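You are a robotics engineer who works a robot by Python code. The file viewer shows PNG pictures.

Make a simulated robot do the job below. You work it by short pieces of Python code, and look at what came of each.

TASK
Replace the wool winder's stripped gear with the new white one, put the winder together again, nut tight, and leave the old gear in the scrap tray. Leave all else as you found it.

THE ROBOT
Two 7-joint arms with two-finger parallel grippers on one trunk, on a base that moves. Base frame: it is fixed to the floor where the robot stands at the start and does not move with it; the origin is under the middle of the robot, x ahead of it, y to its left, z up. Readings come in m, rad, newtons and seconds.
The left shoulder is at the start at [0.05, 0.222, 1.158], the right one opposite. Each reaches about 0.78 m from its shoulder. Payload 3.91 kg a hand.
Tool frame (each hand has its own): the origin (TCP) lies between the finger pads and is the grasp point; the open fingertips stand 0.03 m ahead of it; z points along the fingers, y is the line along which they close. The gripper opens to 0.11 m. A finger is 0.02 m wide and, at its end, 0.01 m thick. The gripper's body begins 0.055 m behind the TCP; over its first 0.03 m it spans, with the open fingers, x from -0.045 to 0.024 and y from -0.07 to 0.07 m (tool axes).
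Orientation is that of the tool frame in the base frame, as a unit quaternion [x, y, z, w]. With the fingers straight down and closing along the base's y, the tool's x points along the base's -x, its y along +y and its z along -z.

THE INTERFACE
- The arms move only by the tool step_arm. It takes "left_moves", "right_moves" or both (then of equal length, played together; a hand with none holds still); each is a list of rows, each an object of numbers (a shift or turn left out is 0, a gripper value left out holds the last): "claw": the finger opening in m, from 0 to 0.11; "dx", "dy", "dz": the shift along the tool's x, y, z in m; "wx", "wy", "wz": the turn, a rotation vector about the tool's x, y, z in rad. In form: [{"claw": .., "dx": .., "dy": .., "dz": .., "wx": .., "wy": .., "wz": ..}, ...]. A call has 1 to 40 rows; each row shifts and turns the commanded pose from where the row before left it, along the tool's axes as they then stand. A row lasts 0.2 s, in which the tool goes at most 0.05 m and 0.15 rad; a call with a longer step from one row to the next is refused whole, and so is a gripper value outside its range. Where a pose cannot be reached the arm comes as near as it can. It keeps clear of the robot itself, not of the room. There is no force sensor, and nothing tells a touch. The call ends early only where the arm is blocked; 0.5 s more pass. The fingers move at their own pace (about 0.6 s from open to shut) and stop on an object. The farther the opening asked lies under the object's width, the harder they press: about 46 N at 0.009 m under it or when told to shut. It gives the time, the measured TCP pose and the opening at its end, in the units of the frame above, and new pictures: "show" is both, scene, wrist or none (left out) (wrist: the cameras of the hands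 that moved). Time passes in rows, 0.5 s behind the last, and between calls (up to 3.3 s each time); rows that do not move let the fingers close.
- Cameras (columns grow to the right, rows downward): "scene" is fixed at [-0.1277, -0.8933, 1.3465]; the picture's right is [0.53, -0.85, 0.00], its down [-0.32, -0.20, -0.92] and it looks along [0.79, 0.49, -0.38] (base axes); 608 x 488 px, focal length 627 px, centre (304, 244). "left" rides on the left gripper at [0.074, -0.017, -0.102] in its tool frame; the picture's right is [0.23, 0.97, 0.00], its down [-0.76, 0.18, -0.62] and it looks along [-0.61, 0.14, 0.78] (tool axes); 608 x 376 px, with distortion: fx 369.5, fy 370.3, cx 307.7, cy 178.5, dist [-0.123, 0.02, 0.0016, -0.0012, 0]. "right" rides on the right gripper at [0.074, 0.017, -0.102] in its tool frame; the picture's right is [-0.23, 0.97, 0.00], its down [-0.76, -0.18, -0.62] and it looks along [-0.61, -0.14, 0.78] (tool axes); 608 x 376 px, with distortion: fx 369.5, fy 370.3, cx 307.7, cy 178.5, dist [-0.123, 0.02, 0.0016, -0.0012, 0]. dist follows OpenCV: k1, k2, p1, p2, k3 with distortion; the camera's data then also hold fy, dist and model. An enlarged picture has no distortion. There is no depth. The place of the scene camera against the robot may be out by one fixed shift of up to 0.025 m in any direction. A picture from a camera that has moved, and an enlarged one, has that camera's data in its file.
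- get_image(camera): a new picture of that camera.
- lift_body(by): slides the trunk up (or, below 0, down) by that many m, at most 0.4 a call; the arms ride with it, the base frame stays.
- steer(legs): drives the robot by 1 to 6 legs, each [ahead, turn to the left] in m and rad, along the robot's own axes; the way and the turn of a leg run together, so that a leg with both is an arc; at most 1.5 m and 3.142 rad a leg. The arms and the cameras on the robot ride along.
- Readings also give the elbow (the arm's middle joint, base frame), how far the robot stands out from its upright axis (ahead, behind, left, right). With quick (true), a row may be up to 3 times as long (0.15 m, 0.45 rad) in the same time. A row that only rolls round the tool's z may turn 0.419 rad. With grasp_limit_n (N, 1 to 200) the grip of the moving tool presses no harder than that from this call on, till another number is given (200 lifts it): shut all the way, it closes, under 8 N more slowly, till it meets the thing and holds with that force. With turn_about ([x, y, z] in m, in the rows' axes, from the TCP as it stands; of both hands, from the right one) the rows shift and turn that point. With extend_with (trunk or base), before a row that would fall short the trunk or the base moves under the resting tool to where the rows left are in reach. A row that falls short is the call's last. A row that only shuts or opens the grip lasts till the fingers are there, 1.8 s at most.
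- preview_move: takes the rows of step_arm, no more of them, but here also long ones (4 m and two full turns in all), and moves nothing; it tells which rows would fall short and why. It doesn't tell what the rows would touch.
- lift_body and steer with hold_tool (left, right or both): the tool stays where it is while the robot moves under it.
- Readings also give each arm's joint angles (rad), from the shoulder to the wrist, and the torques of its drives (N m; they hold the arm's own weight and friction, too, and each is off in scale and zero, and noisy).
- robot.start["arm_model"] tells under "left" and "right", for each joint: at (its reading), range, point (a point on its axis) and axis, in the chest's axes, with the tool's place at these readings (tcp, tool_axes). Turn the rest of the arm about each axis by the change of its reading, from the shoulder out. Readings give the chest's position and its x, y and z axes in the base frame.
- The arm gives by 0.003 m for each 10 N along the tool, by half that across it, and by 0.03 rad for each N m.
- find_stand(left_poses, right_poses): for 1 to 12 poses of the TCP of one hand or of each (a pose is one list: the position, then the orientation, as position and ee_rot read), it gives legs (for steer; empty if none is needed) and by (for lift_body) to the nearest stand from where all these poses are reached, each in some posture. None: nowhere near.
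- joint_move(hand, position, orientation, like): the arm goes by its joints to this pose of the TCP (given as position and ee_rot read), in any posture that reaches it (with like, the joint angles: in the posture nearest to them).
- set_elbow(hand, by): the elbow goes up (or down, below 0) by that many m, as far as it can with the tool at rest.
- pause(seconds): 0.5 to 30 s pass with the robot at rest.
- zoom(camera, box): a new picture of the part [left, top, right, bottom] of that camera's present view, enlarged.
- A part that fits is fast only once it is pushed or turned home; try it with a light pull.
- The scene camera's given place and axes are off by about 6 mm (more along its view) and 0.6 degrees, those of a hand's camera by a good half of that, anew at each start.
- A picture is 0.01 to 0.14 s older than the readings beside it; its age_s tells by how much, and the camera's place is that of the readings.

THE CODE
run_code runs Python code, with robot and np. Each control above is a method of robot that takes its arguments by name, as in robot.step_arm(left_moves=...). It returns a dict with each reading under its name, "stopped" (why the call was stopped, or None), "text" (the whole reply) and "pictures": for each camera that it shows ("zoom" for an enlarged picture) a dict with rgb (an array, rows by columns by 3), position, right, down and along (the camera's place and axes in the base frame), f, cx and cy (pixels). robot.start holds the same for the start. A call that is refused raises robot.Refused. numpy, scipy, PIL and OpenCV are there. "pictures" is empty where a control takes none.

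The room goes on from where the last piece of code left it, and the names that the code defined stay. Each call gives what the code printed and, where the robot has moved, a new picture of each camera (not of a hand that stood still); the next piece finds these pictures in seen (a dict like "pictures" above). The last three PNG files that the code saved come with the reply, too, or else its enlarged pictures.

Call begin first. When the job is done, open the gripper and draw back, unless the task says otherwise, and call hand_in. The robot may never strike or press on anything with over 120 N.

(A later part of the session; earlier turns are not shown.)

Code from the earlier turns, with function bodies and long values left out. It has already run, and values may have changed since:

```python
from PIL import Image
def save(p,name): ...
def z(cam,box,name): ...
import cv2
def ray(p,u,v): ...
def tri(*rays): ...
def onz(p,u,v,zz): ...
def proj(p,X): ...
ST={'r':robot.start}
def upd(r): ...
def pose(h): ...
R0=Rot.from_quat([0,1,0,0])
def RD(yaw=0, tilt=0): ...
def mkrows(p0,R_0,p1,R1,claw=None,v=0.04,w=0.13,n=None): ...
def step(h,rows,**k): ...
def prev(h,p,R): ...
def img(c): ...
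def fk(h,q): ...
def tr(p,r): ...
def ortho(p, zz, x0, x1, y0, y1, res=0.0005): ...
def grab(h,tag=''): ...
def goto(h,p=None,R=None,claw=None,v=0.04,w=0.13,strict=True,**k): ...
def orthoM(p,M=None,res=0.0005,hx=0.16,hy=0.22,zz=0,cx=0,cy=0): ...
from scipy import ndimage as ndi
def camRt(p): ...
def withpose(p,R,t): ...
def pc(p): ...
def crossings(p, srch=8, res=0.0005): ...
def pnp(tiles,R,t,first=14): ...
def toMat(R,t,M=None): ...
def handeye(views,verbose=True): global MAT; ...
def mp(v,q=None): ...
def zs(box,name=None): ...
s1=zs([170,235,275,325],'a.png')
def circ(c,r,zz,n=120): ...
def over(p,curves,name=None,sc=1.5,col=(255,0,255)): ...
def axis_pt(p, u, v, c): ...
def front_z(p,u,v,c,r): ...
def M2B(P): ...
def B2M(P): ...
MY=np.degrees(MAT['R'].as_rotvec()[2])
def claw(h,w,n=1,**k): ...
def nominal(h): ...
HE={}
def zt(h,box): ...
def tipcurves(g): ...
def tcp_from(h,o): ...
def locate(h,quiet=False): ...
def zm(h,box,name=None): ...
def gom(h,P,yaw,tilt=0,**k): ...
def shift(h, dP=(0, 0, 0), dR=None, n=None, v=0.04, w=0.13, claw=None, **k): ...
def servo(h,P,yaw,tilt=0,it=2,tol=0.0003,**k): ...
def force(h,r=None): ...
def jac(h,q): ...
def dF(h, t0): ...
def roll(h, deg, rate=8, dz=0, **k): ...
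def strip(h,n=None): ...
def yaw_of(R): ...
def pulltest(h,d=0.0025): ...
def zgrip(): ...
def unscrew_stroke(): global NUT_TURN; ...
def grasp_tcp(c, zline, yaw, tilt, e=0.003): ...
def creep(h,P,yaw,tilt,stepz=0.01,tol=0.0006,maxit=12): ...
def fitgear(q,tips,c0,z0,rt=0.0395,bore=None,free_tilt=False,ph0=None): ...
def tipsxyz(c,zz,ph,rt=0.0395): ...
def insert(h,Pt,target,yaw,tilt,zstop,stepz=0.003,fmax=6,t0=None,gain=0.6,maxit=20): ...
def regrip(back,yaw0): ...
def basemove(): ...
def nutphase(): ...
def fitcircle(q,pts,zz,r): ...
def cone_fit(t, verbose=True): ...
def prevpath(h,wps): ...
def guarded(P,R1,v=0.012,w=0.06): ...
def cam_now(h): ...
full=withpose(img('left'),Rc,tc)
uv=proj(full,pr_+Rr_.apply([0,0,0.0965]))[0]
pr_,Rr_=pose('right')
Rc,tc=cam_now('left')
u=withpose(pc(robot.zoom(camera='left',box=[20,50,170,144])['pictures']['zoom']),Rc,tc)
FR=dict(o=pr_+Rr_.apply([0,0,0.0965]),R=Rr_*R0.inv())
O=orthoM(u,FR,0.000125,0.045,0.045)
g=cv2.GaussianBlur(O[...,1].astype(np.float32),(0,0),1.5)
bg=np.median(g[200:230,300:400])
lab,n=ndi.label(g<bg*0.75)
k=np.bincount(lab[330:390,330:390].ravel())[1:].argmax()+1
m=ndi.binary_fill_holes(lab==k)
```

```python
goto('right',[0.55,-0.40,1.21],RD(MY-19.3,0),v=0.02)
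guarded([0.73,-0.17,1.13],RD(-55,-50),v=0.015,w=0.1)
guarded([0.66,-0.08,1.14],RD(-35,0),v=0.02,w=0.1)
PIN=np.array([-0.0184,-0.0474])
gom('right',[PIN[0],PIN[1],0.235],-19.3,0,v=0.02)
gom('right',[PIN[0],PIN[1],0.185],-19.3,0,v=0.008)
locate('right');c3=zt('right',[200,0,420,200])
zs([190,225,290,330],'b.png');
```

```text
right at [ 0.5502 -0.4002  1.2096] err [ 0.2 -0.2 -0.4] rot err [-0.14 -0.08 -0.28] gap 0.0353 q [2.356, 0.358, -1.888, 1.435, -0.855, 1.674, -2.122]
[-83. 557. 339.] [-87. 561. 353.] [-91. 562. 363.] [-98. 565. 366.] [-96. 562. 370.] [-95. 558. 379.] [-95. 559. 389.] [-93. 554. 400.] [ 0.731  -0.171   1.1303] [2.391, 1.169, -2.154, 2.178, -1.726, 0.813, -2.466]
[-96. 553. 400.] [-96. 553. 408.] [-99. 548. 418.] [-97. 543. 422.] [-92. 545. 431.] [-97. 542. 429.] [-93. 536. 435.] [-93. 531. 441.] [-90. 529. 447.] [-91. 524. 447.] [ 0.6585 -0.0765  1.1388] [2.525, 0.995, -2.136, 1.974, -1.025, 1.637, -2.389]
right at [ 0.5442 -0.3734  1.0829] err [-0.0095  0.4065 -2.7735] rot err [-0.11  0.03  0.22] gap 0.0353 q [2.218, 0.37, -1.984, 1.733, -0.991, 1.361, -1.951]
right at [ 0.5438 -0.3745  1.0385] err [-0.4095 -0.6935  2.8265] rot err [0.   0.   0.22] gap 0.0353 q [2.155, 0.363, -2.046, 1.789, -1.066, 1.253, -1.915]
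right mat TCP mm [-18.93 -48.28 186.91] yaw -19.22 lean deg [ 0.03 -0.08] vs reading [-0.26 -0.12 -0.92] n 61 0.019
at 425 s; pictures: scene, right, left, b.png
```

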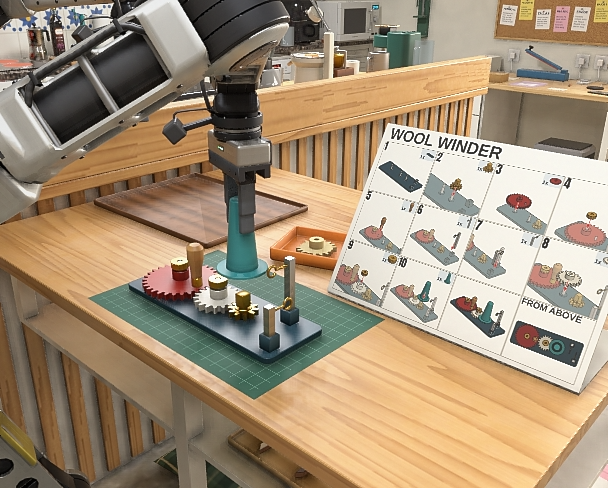

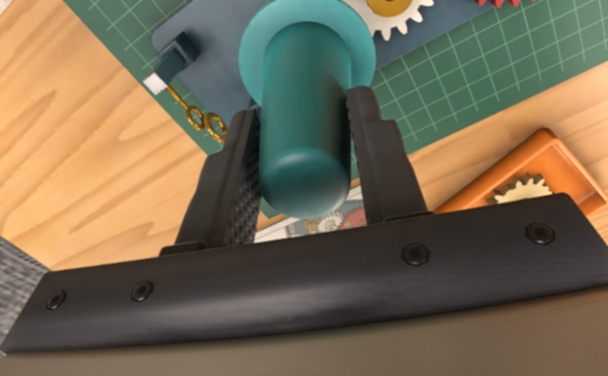

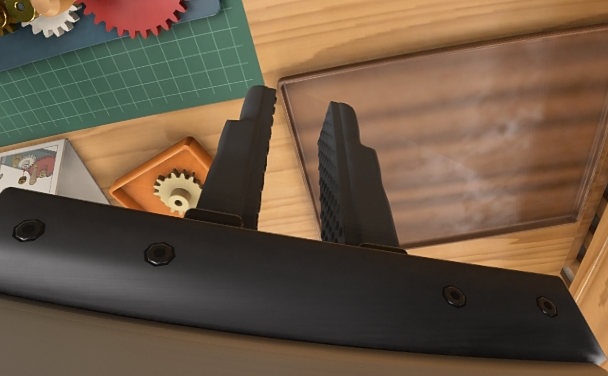

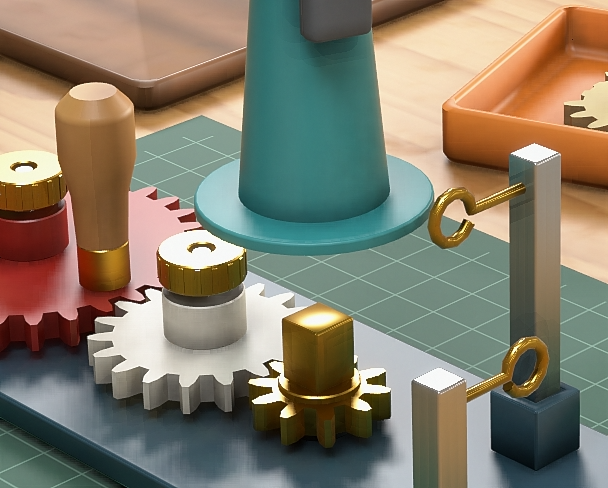

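```python
PC=np.array([-0.0008,-0.0001,0.097])
t0=force('right')
insert('right',PC,PIN,-19.3,0,0.058,stepz=0.008,t0=t0,fmax=7,maxit=7)
t0=force('right')
insert('right',PC,PIN,-19.3,0,0.042,stepz=0.002,t0=t0,fmax=5,maxit=10)
zs([190,235,290,330],'b.png');
```

```text
pt [-18.15 -48.77  89.91] rot err [ 0.08  0.03 -0.08] F [0. 0. 0.] n 61
pt [-18.44 -47.64  82.31] rot err [ 0.12  0.   -0.1 ] F [-0.6 -1.   0.7] n 59
pt [-19.02 -48.71  73.65] rot err [ 0.1   0.03 -0.11] F [ 0.4  0.  -0.4] n 60
pt [-18.53 -47.52  66.36] rot err [ 0.11  0.02 -0.08] F [-1.  -0.8  0.9] n 59
pt [-17.62 -47.    57.94] rot err [ 0.09  0.01 -0.11] F [-0.3 -0.6  1. ] n 63
pt [-17.62 -47.    57.95] rot err [ 0.09  0.01 -0.1 ] F [0. 0. 0.] n 63
pt [-18.26 -47.69  55.93] rot err [ 0.09  0.02 -0.08] F [ 0.2  0.8 -0.6] n 64
pt [-18.19 -47.74  54.67] rot err [ 0.1   0.02 -0.08] F [-0.6  0.8 -0.2] n 64
pt [-18.35 -46.42  52.03] rot err [ 0.12 -0.01 -0.1 ] F [ 0.3  0.9 -0.1] n 60
pt [-19.47 -47.32  50.68] rot err [ 0.12  0.03 -0.1 ] F [-1.  -0.4  0.3] n 60
pt [-19.05 -47.85  48.82] rot err [ 0.1   0.04 -0.07] F [-0.8  0.8 -0.2] n 60
pt [-18.26 -47.22  46.64] rot err [ 0.1   0.1  -0.11] F [ 0.2  0.7 -1.2] n 61
pt [-18.15 -47.26  44.74] rot err [ 0.1   0.03 -0.1 ] F [-0.   0.7 -0.6] n 61
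pt [-18.02 -47.28  42.46] rot err [ 0.1   0.03 -0.1 ] F [-0.3  0.8 -0.6] n 60
at 435 s; pictures: scene, right, b.png
```

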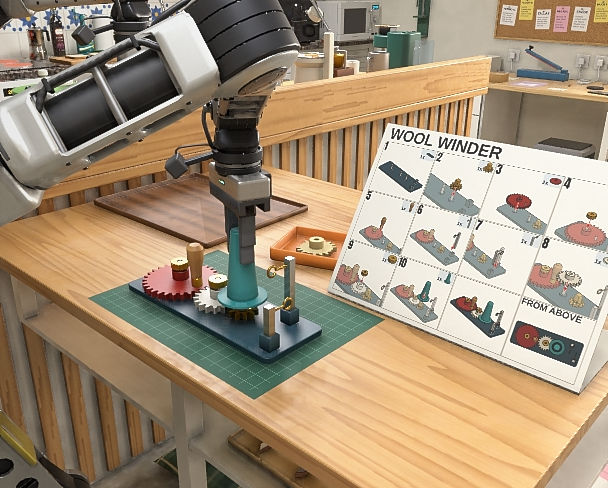

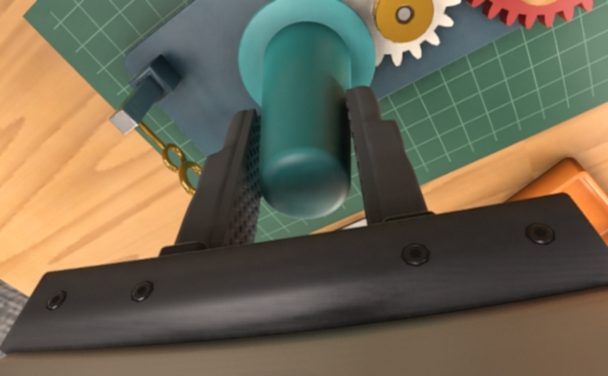

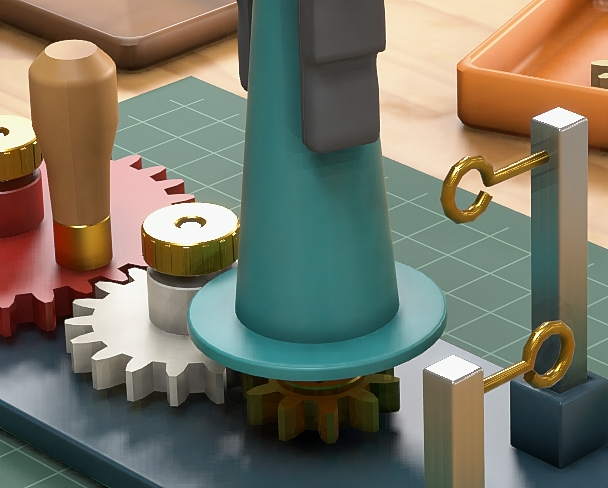

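```python
insert('right',PC,PIN,-19.3,0,0.024,stepz=0.002,t0=t0,fmax=7,gain=0.4,maxit=13)
locate('right');print(ST['r']['right_finger_gap'])
zs([190,235,290,330],'b.png');
```

```text
pt [-18.02 -47.28  42.46] rot err [ 0.1   0.03 -0.1 ] F [-0.3  0.8 -0.6] n 60
pt [-18.47 -47.83  40.15] rot err [ 0.08  0.1  -0.1 ] F [-2.1  0.9  1.1] n 61
pt [-18.66 -47.17  38.79] rot err [ 0.09  0.09 -0.1 ] F [-0.8  0.5 -0.4] n 62
pt [-18.67 -47.19  36.21] rot err [ 0.1   0.05 -0.1 ] F [-0.6  0.8 -0.2] n 62
pt [-18.32 -47.73  33.95] rot err [ 0.15  0.02 -0.11] F [-1.1  0.1  0.6] n 61
pt [-18.15 -46.56  32.08] rot err [ 0.14  0.05 -0.12] F [-0.6  0.3  0.8] n 58
pt [-18.67 -47.15  30.56] rot err [ 0.07  0.07 -0.09] F [-0.8 -0.   0.6] n 62
pt [-18.1  -47.63  28.48] rot err [ 0.05  0.01 -0.11] F [-1.   0.1 -0.1] n 63
pt [-18.04 -47.65  27.02] rot err [ 0.1   0.07 -0.09] F [-0.4  0.3 -2.9] n 62
pt [-18.02 -47.63  27.  ] rot err [ 0.15  0.13 -0.08] F [ 0.6  0.4 -7.8] n 62
contact
right mat TCP mm [-18.97 -47.02 123.99] yaw -19.22 lean deg [ 0.13 -0.15] vs reading [ 0.71 -0.4   0.17] n 62 0.021
0.0353
at 442 s; pictures: scene, right, b.png
```

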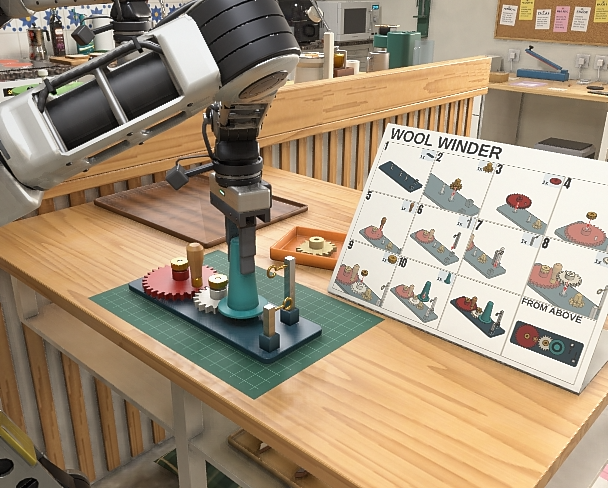

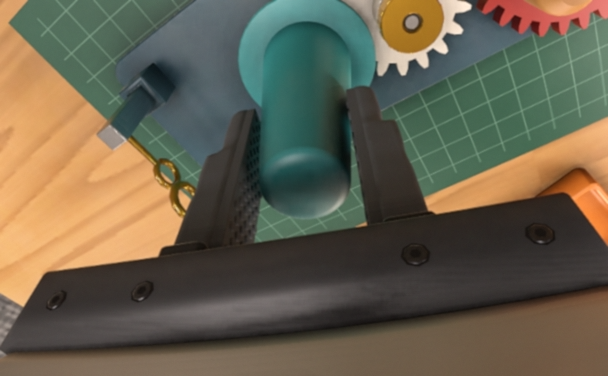

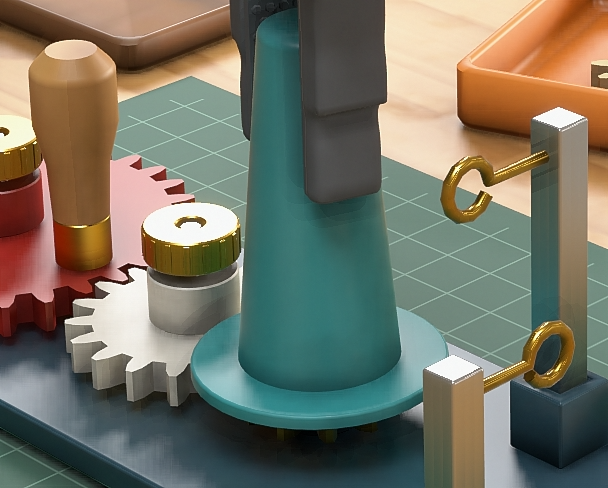

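```python
shift('right',[0,0,0.0012])
claw('right',0.055)
shift('right',[0,0,0.07],v=0.01)
gom('right',[-0.07,-0.03,0.27],-10,0,v=0.025,claw=0.11)
claw('left',0.11)
upd(robot.pause(seconds=2))
s6=zs([170,235,275,325]);Image.fromarray(np.hstack([s1['rgb'],s6['rgb']])).save('a.png')
for nm,(x0,y0,x1,y1) in dict(top=(335,0,475,90),flange=(330,390,520,470),nut=(222,205,328,295),handle=(100,30,210,130)).items():
    g=lambda im:cv2.cvtColor(im[y0:y1,x0:x1],cv2.COLOR_RGB2GRAY).astype(np.float32)
    print(nm,np.round(cv2.phaseCorrelate(g(s1['rgb']),g(s6['rgb']),cv2.createHanningWindow((x1-x0,y1-y0),cv2.CV_32F))[0],2))
locate('right');zm('right',[190,0,450,160],'b.png');zs([250,200,360,280],'c.png');
```

```text
right gap 0.0545
right at [ 0.4961 -0.3469  1.1205] err [-0.7992 -0.0576 -0.1735] rot err [-0.27 -0.18 -0.38] gap 0.1099 q [2.327, 0.424, -1.895, 1.887, -0.916, 1.41, -1.984]
left gap 0.1096
top [0.32 0.63]
flange [-0.37  0.75]
nut [-0.08 -0.03]
handle [-0.03  0.05]
right mat TCP mm [-69.64 -29.34 270.43] yaw -10.44 lean deg [ 0.22 -0.27] vs reading [1.13 0.87 0.71] n 159 0.047
at 449 s; pictures: scene, right, left, a.png, b.png, c.png
```

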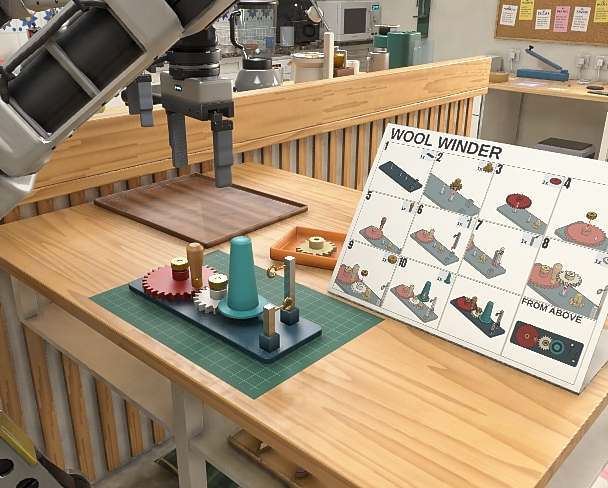

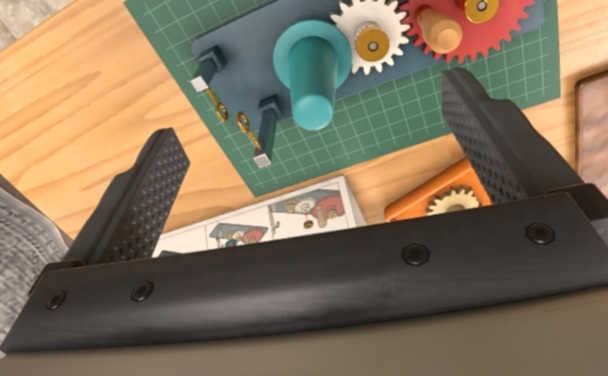

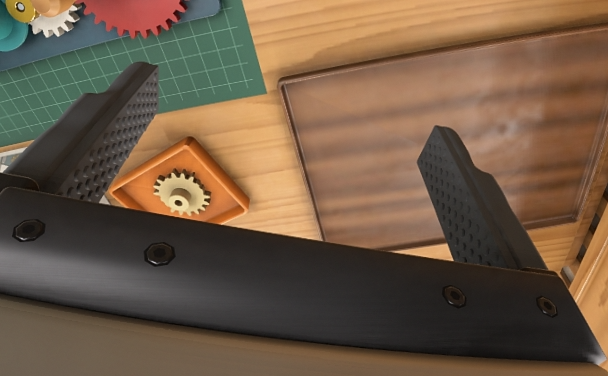

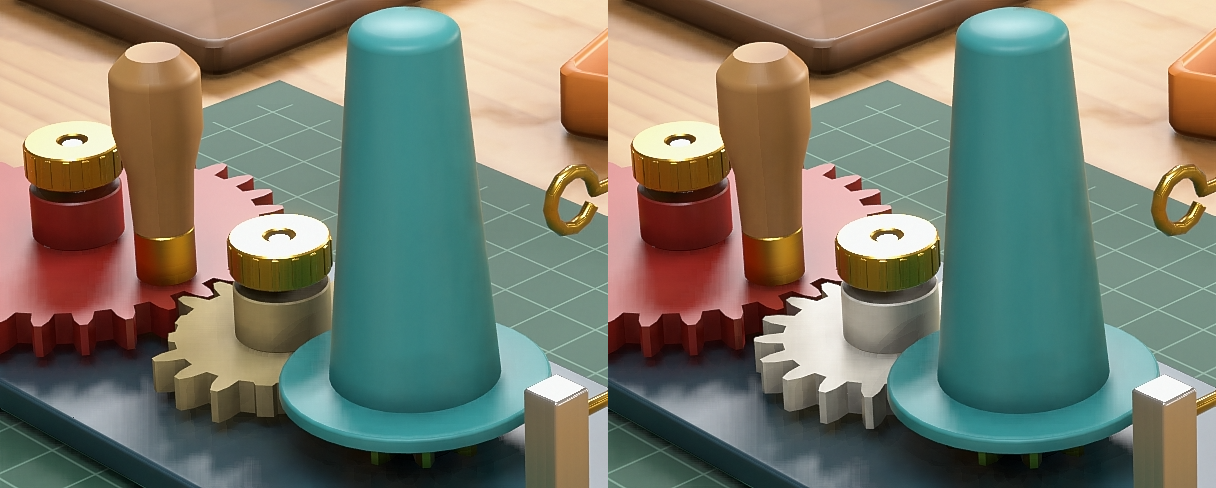

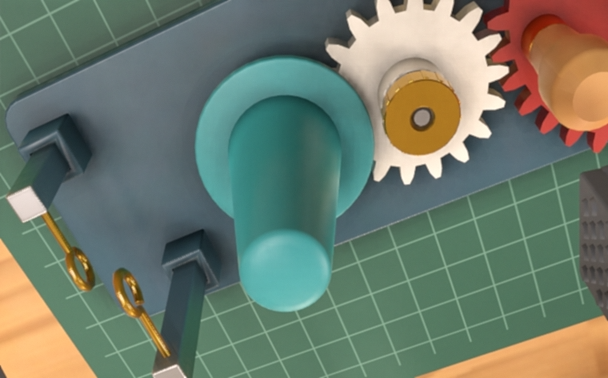

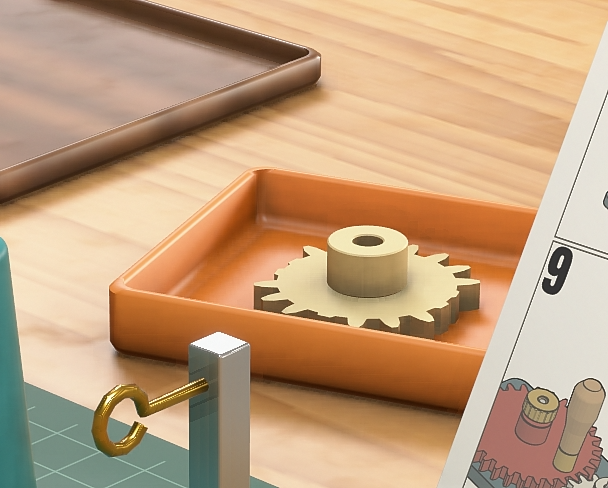

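Request:
hand_in()

```text
Handed in.
```

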